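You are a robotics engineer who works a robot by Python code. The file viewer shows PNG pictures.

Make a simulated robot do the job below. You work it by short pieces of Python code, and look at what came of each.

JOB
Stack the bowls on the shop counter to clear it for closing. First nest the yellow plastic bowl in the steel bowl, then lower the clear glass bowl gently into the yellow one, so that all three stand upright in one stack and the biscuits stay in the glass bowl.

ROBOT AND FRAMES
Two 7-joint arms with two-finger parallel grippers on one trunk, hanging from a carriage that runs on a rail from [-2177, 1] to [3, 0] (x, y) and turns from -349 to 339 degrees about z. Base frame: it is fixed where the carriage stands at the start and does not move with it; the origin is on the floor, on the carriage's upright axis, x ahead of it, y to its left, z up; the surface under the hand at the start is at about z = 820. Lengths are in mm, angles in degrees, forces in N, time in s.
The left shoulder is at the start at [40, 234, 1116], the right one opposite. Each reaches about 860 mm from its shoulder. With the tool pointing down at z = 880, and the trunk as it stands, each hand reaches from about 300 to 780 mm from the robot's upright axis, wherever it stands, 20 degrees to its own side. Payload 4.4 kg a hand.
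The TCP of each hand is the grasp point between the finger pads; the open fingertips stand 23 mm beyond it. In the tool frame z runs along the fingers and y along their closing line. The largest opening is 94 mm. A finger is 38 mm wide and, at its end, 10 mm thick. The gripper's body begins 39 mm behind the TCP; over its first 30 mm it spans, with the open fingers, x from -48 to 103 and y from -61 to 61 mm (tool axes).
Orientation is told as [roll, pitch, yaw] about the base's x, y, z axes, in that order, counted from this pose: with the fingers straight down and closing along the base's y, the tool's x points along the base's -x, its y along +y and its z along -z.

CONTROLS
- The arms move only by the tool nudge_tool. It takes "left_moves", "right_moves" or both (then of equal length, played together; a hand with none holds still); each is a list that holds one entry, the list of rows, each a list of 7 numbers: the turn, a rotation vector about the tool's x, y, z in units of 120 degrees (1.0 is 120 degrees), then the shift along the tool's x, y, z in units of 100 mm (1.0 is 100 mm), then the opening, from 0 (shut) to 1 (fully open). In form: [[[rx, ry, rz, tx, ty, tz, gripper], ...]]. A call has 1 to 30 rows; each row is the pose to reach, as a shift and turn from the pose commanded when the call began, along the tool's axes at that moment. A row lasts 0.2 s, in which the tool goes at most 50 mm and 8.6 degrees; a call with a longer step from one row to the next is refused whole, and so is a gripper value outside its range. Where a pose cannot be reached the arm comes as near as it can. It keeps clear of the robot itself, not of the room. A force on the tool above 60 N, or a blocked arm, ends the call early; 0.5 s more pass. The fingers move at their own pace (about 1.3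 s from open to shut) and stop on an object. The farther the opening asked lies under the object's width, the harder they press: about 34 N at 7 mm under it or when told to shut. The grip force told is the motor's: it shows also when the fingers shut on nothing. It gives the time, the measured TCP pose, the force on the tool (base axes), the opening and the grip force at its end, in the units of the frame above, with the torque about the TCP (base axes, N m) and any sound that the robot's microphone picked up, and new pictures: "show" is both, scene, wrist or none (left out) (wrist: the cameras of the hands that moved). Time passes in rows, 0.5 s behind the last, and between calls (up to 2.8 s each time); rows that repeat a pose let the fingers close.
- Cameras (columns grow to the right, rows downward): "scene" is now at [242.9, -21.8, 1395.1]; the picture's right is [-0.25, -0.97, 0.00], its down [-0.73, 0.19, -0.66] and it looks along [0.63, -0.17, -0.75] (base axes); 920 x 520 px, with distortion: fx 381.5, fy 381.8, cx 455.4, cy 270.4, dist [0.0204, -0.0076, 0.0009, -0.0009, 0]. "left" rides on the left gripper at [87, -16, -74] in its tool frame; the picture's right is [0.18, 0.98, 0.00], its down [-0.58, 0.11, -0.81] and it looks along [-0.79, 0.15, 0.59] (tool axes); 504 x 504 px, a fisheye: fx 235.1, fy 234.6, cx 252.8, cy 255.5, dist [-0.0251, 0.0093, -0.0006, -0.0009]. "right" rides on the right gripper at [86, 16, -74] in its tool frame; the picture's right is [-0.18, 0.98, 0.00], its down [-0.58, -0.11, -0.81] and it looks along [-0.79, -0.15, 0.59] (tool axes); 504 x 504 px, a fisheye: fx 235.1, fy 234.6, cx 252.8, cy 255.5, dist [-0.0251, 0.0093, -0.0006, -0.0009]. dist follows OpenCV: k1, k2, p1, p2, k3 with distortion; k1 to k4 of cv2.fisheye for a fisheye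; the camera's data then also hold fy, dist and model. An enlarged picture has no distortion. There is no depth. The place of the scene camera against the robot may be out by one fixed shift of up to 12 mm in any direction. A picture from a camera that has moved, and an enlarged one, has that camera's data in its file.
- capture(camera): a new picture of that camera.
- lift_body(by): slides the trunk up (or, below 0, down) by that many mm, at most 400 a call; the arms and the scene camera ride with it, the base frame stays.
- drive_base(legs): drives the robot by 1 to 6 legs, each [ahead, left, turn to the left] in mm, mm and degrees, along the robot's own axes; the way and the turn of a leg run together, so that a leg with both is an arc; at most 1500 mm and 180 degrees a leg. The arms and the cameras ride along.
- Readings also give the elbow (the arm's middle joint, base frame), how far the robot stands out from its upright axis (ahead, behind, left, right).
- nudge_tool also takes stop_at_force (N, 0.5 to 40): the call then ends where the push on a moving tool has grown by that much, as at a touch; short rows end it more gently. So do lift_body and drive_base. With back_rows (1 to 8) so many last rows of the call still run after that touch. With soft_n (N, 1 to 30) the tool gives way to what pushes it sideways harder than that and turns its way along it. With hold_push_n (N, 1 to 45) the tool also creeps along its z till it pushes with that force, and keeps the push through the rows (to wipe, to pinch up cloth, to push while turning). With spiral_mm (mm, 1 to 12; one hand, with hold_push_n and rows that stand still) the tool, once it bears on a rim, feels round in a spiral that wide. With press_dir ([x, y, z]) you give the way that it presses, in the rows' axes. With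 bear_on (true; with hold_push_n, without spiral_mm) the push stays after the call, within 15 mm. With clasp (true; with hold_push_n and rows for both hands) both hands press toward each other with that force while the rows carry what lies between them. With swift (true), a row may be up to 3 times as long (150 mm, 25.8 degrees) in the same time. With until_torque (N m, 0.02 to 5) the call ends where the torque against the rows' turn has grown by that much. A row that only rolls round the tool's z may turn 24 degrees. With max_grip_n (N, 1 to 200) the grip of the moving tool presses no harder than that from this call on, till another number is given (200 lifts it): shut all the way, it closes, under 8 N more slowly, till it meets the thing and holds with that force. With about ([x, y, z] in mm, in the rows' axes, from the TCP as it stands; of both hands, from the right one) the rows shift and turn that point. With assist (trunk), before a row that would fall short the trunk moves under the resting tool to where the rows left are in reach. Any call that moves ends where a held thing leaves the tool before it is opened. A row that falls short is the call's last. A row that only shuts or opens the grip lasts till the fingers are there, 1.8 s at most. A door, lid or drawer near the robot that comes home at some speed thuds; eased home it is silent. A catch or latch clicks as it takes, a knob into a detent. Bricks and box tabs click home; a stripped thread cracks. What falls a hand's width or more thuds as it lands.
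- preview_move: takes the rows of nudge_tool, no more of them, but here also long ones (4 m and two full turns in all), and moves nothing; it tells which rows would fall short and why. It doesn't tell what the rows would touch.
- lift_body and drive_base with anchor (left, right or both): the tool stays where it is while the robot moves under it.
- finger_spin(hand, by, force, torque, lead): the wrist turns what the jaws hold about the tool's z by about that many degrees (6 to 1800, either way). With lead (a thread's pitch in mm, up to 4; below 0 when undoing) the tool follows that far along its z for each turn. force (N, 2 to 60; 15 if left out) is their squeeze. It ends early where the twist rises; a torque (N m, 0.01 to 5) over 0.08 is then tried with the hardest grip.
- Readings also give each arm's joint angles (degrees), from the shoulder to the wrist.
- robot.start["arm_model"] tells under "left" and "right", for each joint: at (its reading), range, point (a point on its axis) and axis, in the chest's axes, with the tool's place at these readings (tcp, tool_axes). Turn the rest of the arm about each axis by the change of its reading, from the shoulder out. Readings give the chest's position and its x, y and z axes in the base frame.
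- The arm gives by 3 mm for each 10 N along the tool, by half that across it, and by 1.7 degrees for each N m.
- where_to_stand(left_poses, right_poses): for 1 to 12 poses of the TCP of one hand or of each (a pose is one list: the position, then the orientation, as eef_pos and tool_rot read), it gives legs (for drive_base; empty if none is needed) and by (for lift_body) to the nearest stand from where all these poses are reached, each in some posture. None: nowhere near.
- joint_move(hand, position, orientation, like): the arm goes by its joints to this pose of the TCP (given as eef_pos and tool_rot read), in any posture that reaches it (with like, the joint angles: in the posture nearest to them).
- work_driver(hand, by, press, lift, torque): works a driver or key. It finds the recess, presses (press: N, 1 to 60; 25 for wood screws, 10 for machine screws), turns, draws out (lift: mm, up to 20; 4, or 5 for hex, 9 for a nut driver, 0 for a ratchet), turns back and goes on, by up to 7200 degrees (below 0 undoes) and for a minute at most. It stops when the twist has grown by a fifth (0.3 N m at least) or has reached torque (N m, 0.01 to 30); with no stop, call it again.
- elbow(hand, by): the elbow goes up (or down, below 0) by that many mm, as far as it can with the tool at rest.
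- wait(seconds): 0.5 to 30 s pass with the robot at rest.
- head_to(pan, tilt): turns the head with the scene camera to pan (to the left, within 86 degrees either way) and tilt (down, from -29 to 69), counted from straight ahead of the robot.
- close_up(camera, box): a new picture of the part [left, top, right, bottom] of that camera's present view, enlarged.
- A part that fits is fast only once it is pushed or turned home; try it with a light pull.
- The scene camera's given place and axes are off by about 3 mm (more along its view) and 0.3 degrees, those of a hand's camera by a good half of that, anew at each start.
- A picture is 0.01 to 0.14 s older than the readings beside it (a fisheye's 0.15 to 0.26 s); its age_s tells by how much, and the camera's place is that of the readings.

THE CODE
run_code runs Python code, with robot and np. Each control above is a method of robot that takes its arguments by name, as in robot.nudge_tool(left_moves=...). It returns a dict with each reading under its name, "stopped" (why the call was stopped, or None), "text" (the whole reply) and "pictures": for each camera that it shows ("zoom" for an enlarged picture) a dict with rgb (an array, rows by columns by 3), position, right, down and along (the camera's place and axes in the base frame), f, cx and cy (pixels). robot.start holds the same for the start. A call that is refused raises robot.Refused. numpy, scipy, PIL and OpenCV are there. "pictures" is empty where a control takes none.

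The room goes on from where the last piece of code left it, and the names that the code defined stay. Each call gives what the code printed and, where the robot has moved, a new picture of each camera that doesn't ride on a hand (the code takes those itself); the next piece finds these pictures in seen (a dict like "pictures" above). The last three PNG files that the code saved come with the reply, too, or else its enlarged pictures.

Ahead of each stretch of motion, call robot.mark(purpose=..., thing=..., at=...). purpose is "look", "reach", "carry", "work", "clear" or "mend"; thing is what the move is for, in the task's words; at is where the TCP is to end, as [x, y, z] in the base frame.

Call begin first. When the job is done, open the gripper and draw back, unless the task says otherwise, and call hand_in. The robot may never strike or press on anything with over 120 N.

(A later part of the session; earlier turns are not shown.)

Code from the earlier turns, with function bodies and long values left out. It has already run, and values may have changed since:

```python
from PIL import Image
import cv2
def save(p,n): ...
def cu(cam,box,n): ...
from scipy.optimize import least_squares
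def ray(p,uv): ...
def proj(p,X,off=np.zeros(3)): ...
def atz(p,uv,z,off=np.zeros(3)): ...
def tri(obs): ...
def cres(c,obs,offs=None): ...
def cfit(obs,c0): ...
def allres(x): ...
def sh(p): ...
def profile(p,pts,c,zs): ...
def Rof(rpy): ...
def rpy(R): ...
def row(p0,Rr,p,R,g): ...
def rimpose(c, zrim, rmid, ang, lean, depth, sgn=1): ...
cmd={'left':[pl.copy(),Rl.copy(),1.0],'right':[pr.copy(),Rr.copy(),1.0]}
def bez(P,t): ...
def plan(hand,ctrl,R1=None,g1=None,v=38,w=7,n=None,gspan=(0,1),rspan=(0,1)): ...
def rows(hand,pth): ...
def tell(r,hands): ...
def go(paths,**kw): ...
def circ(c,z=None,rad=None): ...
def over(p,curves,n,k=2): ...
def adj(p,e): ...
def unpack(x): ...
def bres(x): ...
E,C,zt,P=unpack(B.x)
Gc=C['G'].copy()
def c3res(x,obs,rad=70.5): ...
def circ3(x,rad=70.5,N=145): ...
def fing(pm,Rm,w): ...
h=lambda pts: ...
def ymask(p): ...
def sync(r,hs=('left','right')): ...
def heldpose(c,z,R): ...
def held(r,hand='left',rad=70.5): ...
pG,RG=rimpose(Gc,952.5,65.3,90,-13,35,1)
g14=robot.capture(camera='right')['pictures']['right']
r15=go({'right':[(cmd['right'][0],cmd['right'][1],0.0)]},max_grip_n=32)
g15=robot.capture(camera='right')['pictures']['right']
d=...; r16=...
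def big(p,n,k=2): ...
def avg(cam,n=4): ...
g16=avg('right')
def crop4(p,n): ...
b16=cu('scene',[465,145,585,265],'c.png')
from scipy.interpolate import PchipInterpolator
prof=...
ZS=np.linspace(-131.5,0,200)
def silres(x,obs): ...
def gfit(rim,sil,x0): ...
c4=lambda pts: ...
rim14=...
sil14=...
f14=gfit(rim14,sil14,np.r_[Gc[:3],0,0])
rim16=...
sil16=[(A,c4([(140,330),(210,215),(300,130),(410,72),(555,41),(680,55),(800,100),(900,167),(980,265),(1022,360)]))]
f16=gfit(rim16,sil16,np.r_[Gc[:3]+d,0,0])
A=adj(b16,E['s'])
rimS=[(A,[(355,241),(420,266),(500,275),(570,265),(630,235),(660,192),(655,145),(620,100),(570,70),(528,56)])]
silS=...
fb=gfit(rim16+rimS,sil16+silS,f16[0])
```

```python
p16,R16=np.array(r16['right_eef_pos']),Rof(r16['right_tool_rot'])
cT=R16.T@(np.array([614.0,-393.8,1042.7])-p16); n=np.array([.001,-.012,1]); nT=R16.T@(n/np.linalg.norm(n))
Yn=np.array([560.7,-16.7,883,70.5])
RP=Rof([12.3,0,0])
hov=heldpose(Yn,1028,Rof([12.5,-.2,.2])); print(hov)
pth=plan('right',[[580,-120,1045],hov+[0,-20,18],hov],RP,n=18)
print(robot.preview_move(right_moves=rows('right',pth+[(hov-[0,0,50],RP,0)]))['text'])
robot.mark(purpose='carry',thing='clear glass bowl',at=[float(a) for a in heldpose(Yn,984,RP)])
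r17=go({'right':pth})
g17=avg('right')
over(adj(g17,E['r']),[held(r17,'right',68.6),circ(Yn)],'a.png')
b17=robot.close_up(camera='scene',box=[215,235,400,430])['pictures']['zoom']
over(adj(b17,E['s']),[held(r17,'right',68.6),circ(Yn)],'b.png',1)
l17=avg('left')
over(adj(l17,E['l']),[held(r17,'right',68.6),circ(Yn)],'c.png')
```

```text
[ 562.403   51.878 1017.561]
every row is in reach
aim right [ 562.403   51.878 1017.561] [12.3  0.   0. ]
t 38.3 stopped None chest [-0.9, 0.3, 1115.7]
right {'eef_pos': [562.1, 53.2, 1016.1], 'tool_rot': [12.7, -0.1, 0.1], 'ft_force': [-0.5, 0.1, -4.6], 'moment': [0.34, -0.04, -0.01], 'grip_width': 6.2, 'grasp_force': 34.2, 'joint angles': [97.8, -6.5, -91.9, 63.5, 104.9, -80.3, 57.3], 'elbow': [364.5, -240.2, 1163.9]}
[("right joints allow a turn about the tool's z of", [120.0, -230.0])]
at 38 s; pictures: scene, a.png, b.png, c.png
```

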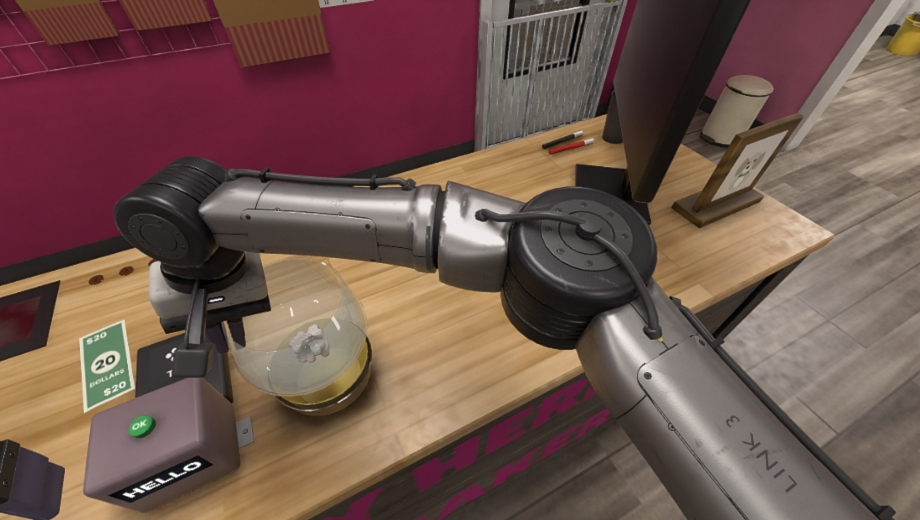

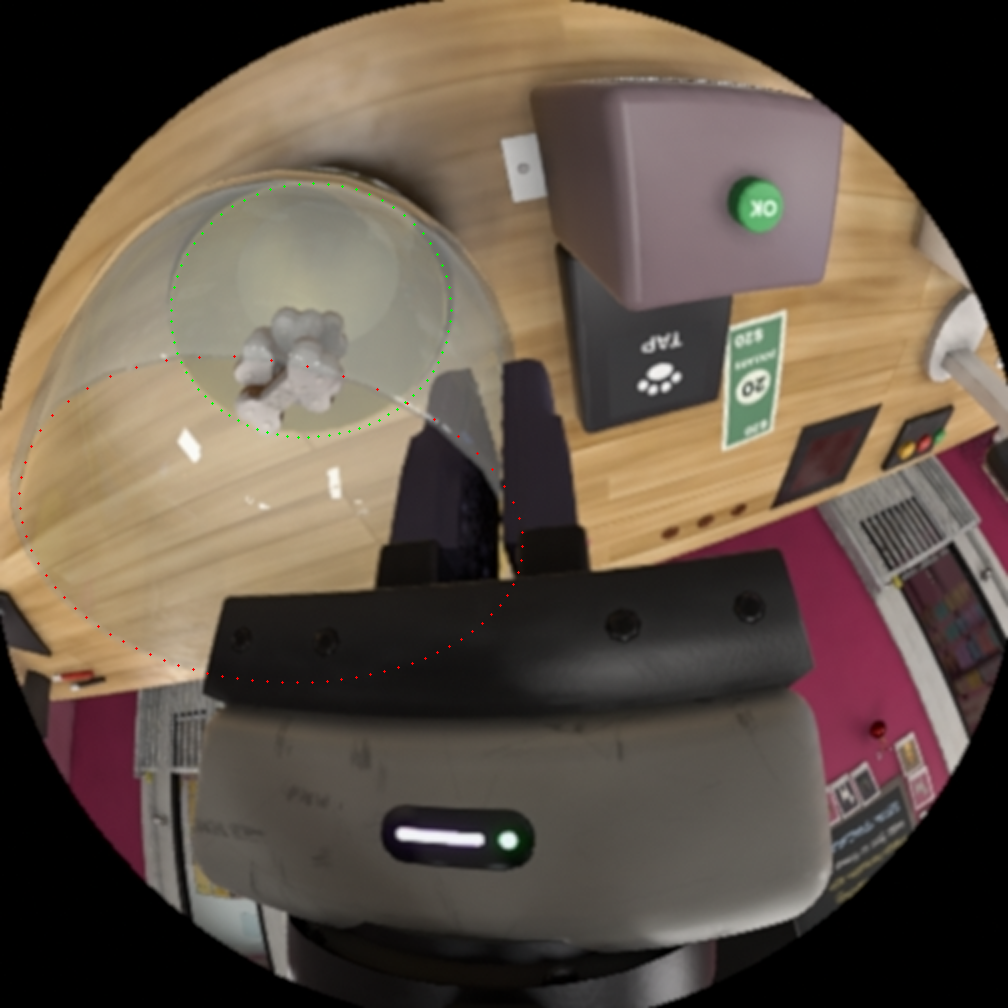

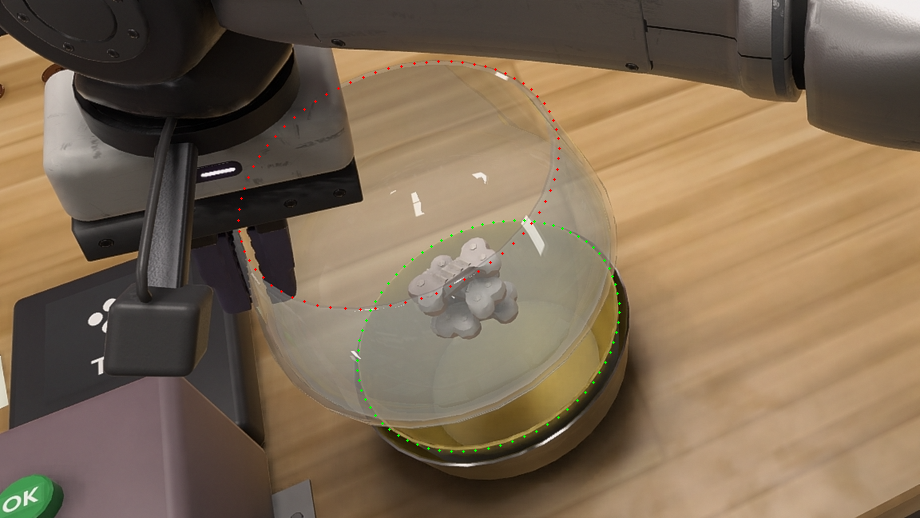

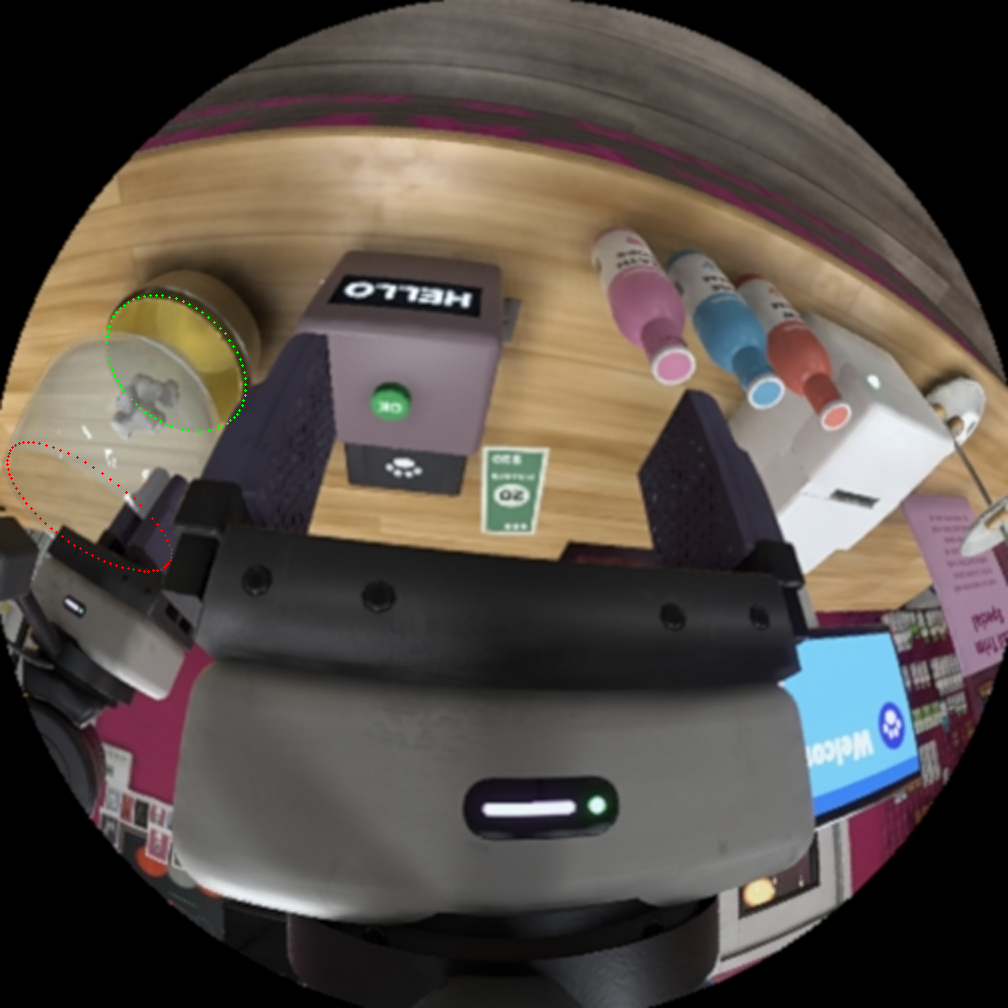

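```python
zs_=[1015,1010.5,1005.5,1000.5,996,992,989,987]+list(987-1.2*np.arange(1,21))
pth=[(np.array([hov[0],hov[1]-0.4,z]),RP,0.0) for z in zs_]
robot.mark(purpose='carry',thing='clear glass bowl',at=[562,52,974])
r18=go({'right':pth},stop_at_force=3.5)
print(r18['text'][:300])
g18=avg('right')
over(adj(g18,E['r']),[held(r18,'right',68.6),circ(Yn)],'a.png')
b18=robot.close_up(camera='scene',box=[225,265,395,430])['pictures']['zoom']
over(adj(b18,E['s']),[held(r18,'right',68.6),circ(Yn)],'b.png',1)
cu('left',[10,125,135,265],'c.png');
```

```text
aim right [562.403  51.478 963.   ] [12.3  0.   0. ]
t 41.8 stopped stopped in row 15 (right hand): the force on the tool changed by as much as was asked; the commanded pose now lies on the row's line, as far along as the tool got chest [-0.7, 0.1, 1115.7]
right {'eef_pos': [561.0, 51.3, 981.1], 'tool_rot': [12.3, 0.1, 0.1], 'ft_force': [0.4, -1.4, -4.5], 'moment': [0.21, -0.02, 0.02], 'grip_width': 6.2, 'grasp_force': 33.6, 'joint angles': [94.7, -6.2, -93.2, 64.6, 102.4, -78.1, 57.6], 'elbow': [365.8, -243.0, 1143.6]}
[("right joints allow a turn about the tool's z of", [120.0, -230.0]), ('stopped in row 15 (right hand)', "the force on the tool changed by as much as was asked; the commanded pose now lies on the row's line, as far along as the tool got")]
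time_s: 41.8
left_eef_pos: [428.2, 229.4, 1070.6]
left_tool_rot: [0.0, -0.3, 0.2]
left_ft_force: [-0.5, -0.9, -0.9]
left_moment: [-0.01, 0.05, -0.01]
left_grip_width: 94.1
left_grasp_force: 0.1
left_joint angles: [95.3, 69.5, -73.6, 129.1, 105.0, -105.1, 74.0]
left_elbow: [310.2, 522.8, 1137.9]
righ
c.png (504, 504, 3) {'position': array([ 341.8,  212. , 1142.9]), 'right': array([-0.187,  0.982, -0.001]), 'down': array([0.575, 0.111, 0.811]), 'along': array([ 0.796,  0.151, -0.586]), 'f': 227.7, 'cx': 488.2, 'cy': 488.2, 'age_s': 0.232}
at 42 s; pictures: scene, a.png, b.png, c.png
```

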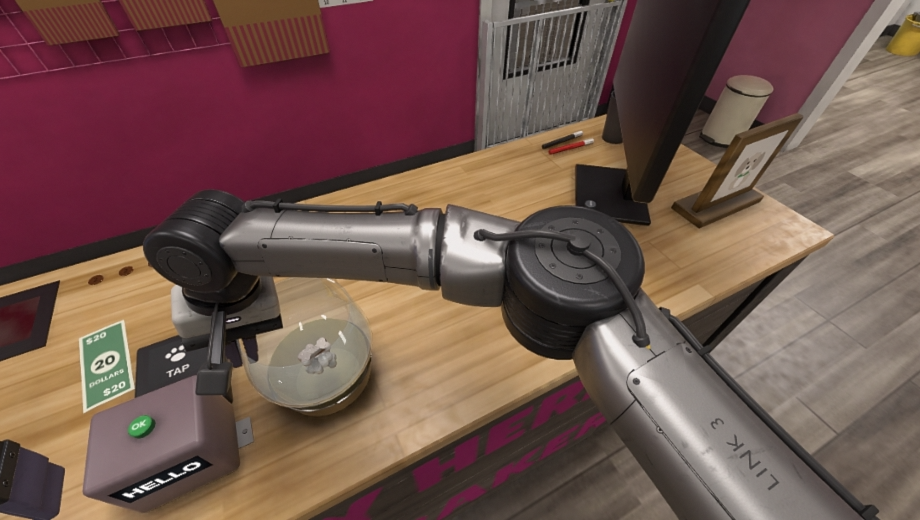

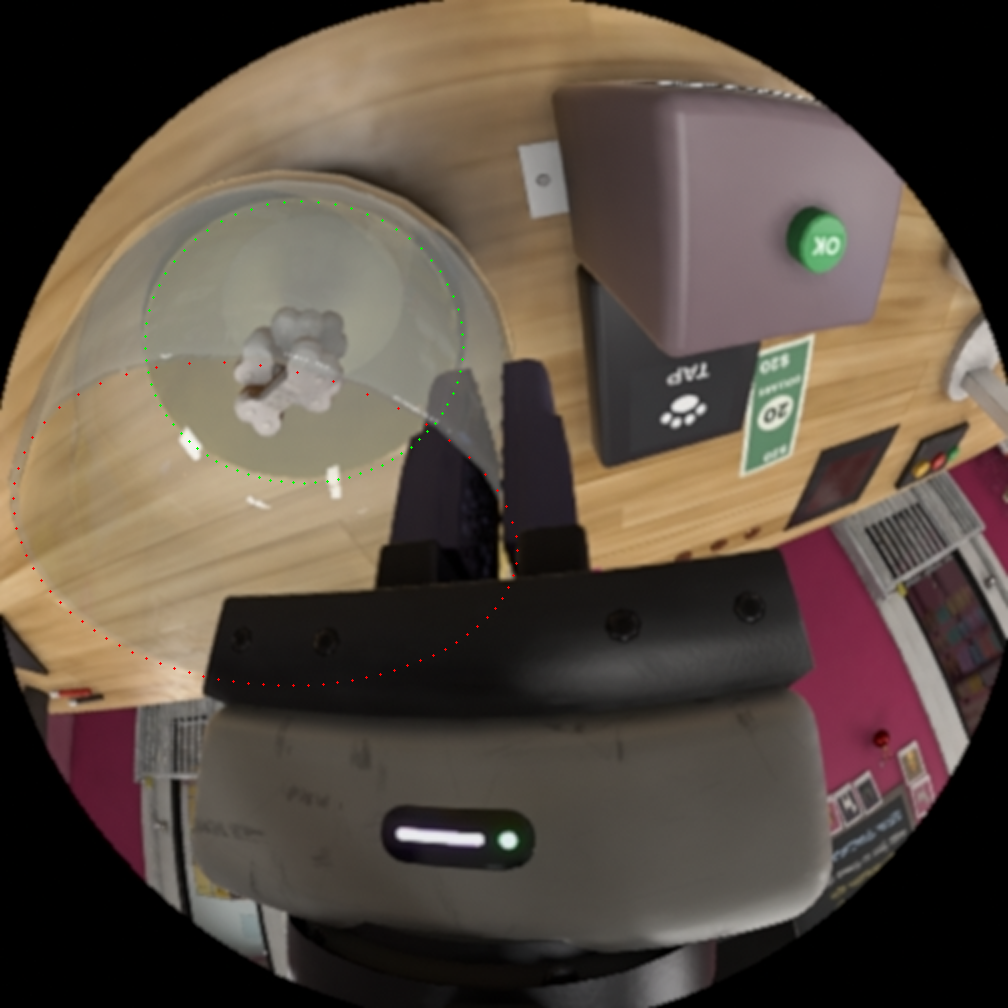

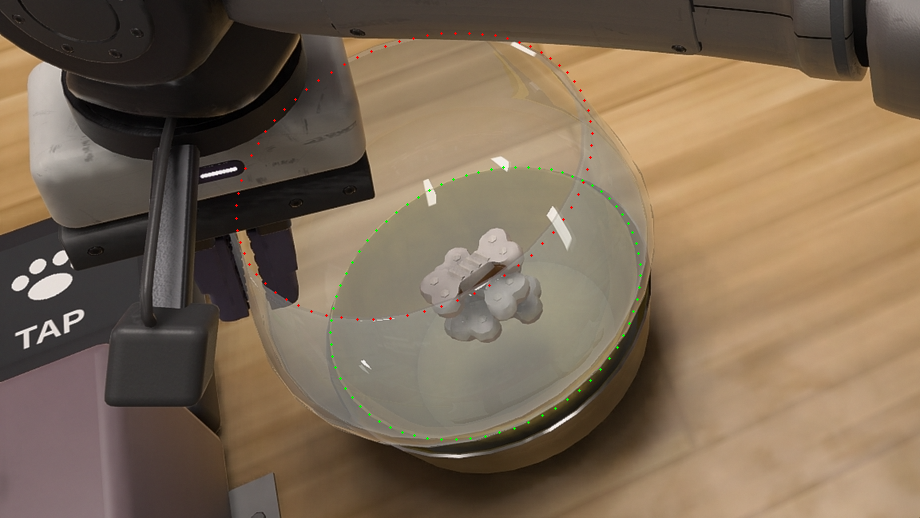

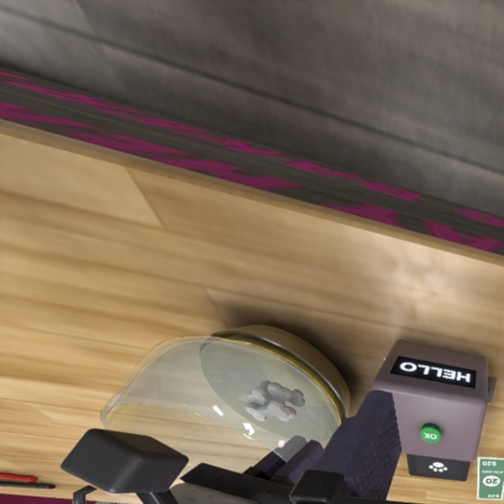

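```python
p0,Ra,_=cmd['right']
robot.mark(purpose='carry',thing='clear glass bowl',at=[float(a) for a in p0-[0,0,2]])
r19=go({'right':[(p0-[0,0,z],Ra,0.0) for z in (1,2,2,2)]})
```

```text
aim right [561.   51.3 979.1] [12.3  0.1  0.1]
t 42.7 stopped None chest [-0.4, 0.2, 1115.8]
right {'eef_pos': [561.5, 52.0, 981.4], 'tool_rot': [12.2, 0.0, 0.1], 'ft_force': [0.4, -1.0, 0.7], 'mean force': [0.58, -0.72, 0.82], 'moment': [0.08, 0.03, 0.01], 'grip_width': 6.2, 'grasp_force': 33.8, 'joint angles': [94.6, -6.2, -93.3, 64.6, 102.2, -78.2, 57.7], 'elbow': [365.3, -242.9, 1143.4]}
[("right joints allow a turn about the tool's z of", [120.0, -230.0])]
at 43 s; pictures: scene
```

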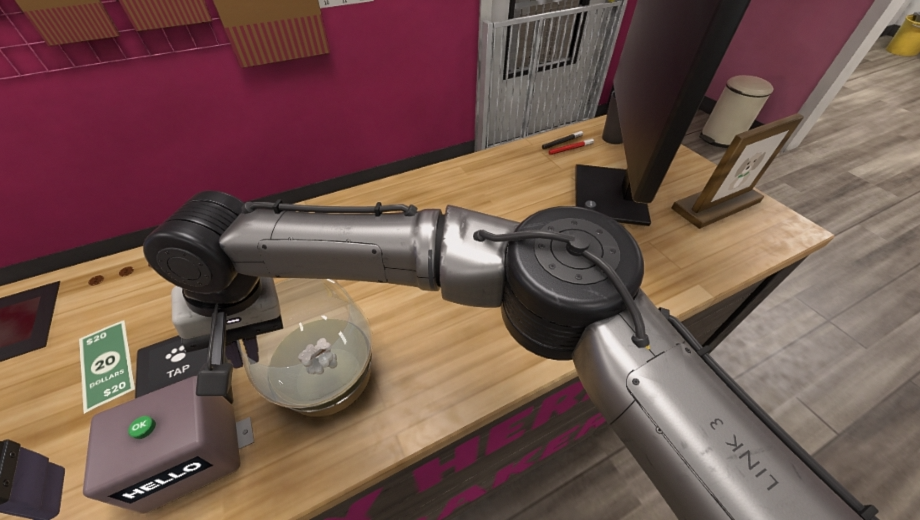

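```python
robot.mark(purpose='clear',thing='clear glass bowl',at=[450,-260,1130])
p0,Ra,_=cmd['right']
r20=go({'right':[(p0,Ra,0.36)]})
g20=avg('right')
over(adj(g20,E['r']),[held(r19,'right',68.6),circ(Yn)],'a.png')
up=-Ra[:,2]
pOut=plan('right',[p0+up*110,p0+up*165,[450,-260,1130]],Rof([0,0,0]),1.0,n=18,rspan=(.2,1),gspan=(.22,.8))
for a in pOut[:6]: print(Ra.T@(a[0]-p0),a[2])
print(robot.preview_move(right_moves=rows('right',pOut))['text'])
```

```text
aim right [561.   51.3 979.1] [12.3  0.1  0.1]
t 44.5 stopped None chest [-0.5, 0.2, 1115.8]
right {'eef_pos': [561.4, 51.9, 981.4], 'tool_rot': [12.3, 0.0, 0.3], 'ft_force': [-0.5, -0.4, 0.1], 'mean force': [0.09, -0.2, -0.82], 'moment': [-0.01, 0.01, 0.0], 'grip_width': 34.3, 'grasp_force': 0.1, 'joint angles': [94.6, -6.2, -93.2, 64.6, 102.2, -78.2, 57.6], 'elbow': [365.1, -245.5, 1143.3]}
[("right joints allow a turn about the tool's z of", [120.0, -230.0])]
[ 0.003 -0.007 -9.464] 0.36
[  0.046  -0.113 -23.687] 0.36
[  0.284  -0.69  -42.065] 0.36
[  1.117  -2.717 -63.906] 0.36
[  3.359  -8.167 -88.097] 0.36
[   8.08   -19.646 -112.332] 0.42784163473818637
every row is in reach
at 45 s; pictures: scene, a.png
```

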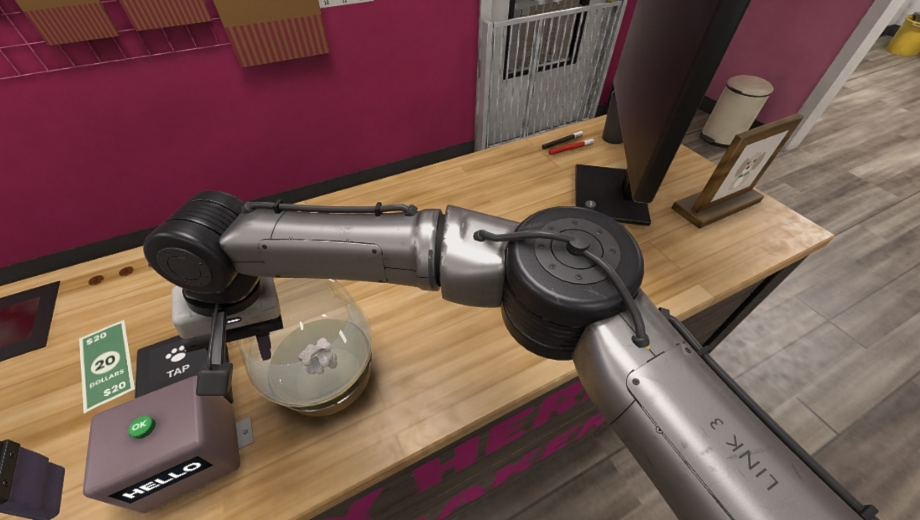

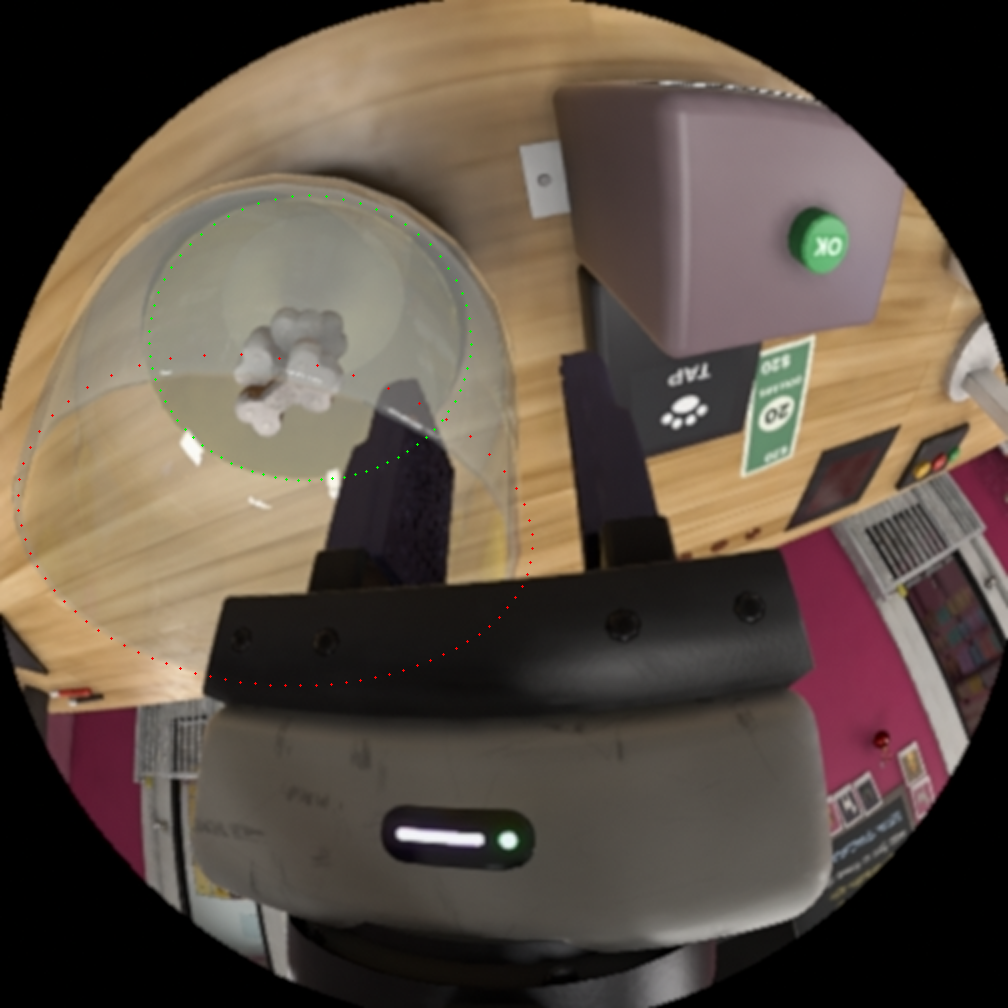

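```python
A=adj(g20,E['r'])
f=gfit([(A,h([(165,372),(315,377),(400,415),(440,440),(505,505),(514,550),(60,418),(17,505),(30,565)]))],[(A,h([(100,262),(160,205),(220,181),(280,173),(340,179),(400,203),(455,244),(495,298),(513,350)]))],[561,-17,991,0,0]); print(f)
if np.hypot(*f[0][3:])<0.09:
    r21=go({'right':pOut})
    b21=cu('scene',[225,265,395,430],'b.png')
    g21=avg('right'); l21=avg('left')
    Image.fromarray(np.hstack([l21['rgb'],g21['rgb']])).save('c.png')
```

```text
(array([560.741, -20.29 , 990.428,   0.041,   0.009]), np.float64(0.5269723721529096))
aim right [ 450. -260. 1130.] [-0.  0.  0.]
t 48.6 stopped None chest [-0.6, 0.1, 1115.9]
right {'eef_pos': [449.6, -258.9, 1131.4], 'tool_rot': [-0.2, -0.3, 0.2], 'ft_force': [-0.3, -0.1, 0.7], 'moment': [0.02, -0.01, 0.02], 'grip_width': 92.0, 'grasp_force': 0.1, 'joint angles': [110.3, 37.6, -88.7, 101.6, 108.4, -99.9, 53.6], 'elbow': [235.6, -497.0, 1225.4]}
[("right joints allow a turn about the tool's z of", [120.0, -230.0])]
b.png (518, 920, 3) {'position': array([ 233. ,  -72.1, 1395.6]), 'right': array([-0.451, -0.893,  0.   ]), 'down': array([-0.674,  0.34 , -0.656]), 'along': array([ 0.585, -0.296, -0.755]), 'f': 1202.6, 'cx': 914.8, 'cy': 17.2, 'age_s': 0.086}
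at 49 s; pictures: scene, b.png, c.png
```

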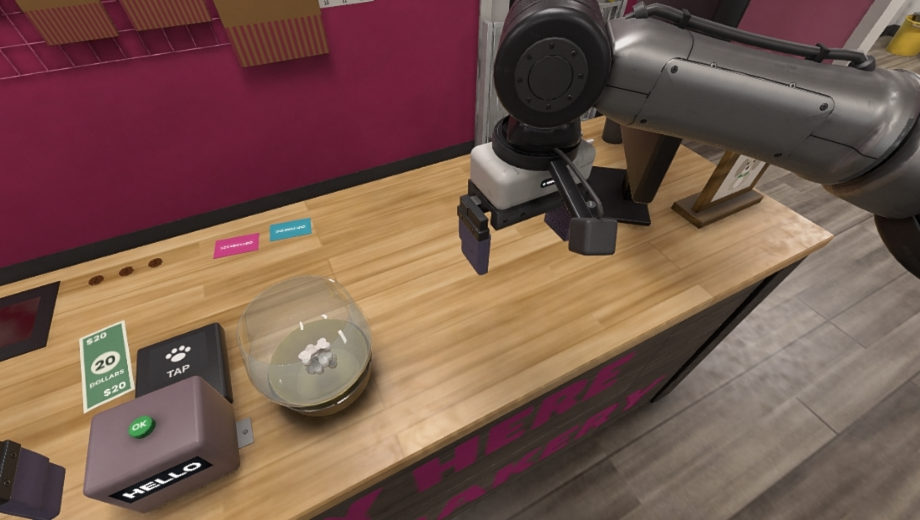

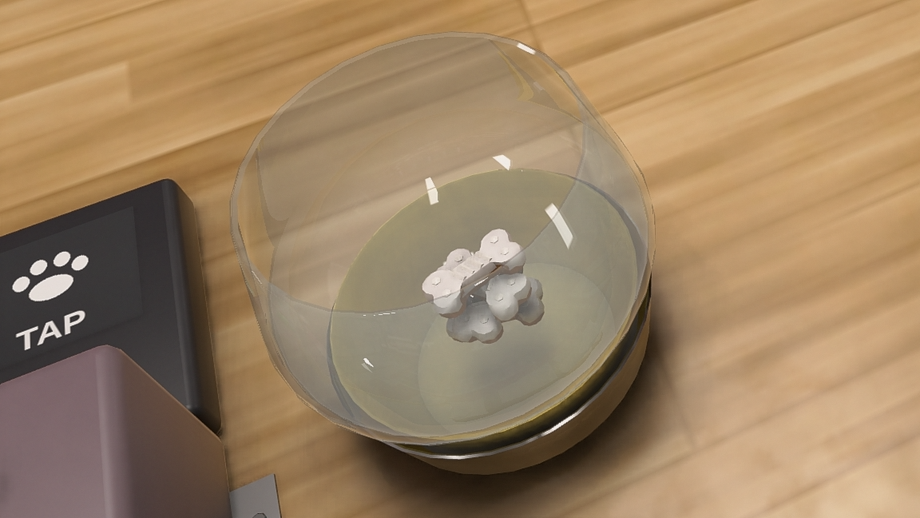

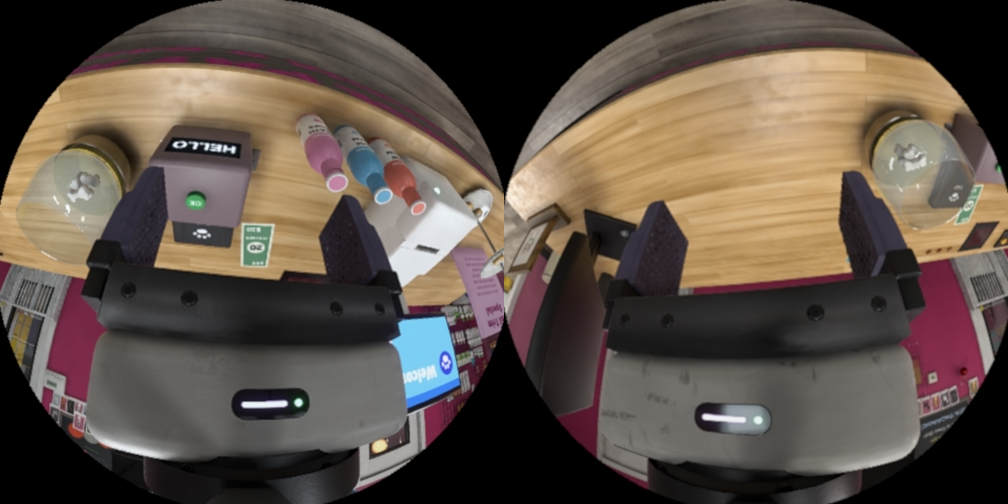

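```python
A=adj(b21,E['s'])
f=gfit([(A,[(231,215),(244,162),(290,98),(350,57),(410,37),(470,33),(525,48),(565,76),(586,120),(578,175),(540,232),(420,304),(360,313),(300,303),(255,273)])],[(A,[(270,350),(300,400),(350,430),(420,445),(500,434),(570,396),(620,343),(650,270),(653,215),(638,170)])],[561,-17,991,0,0])
print(f,np.degrees(np.hypot(*f[0][3:])))
```

```text
(array([561.936, -15.639, 992.473,   0.032,  -0.001]), np.float64(0.6832967883231121)) 1.8384440342384274
at 49 s; pictures: none, as the robot has not moved
```

Request:
hand_in()

```text
Handed in.
```

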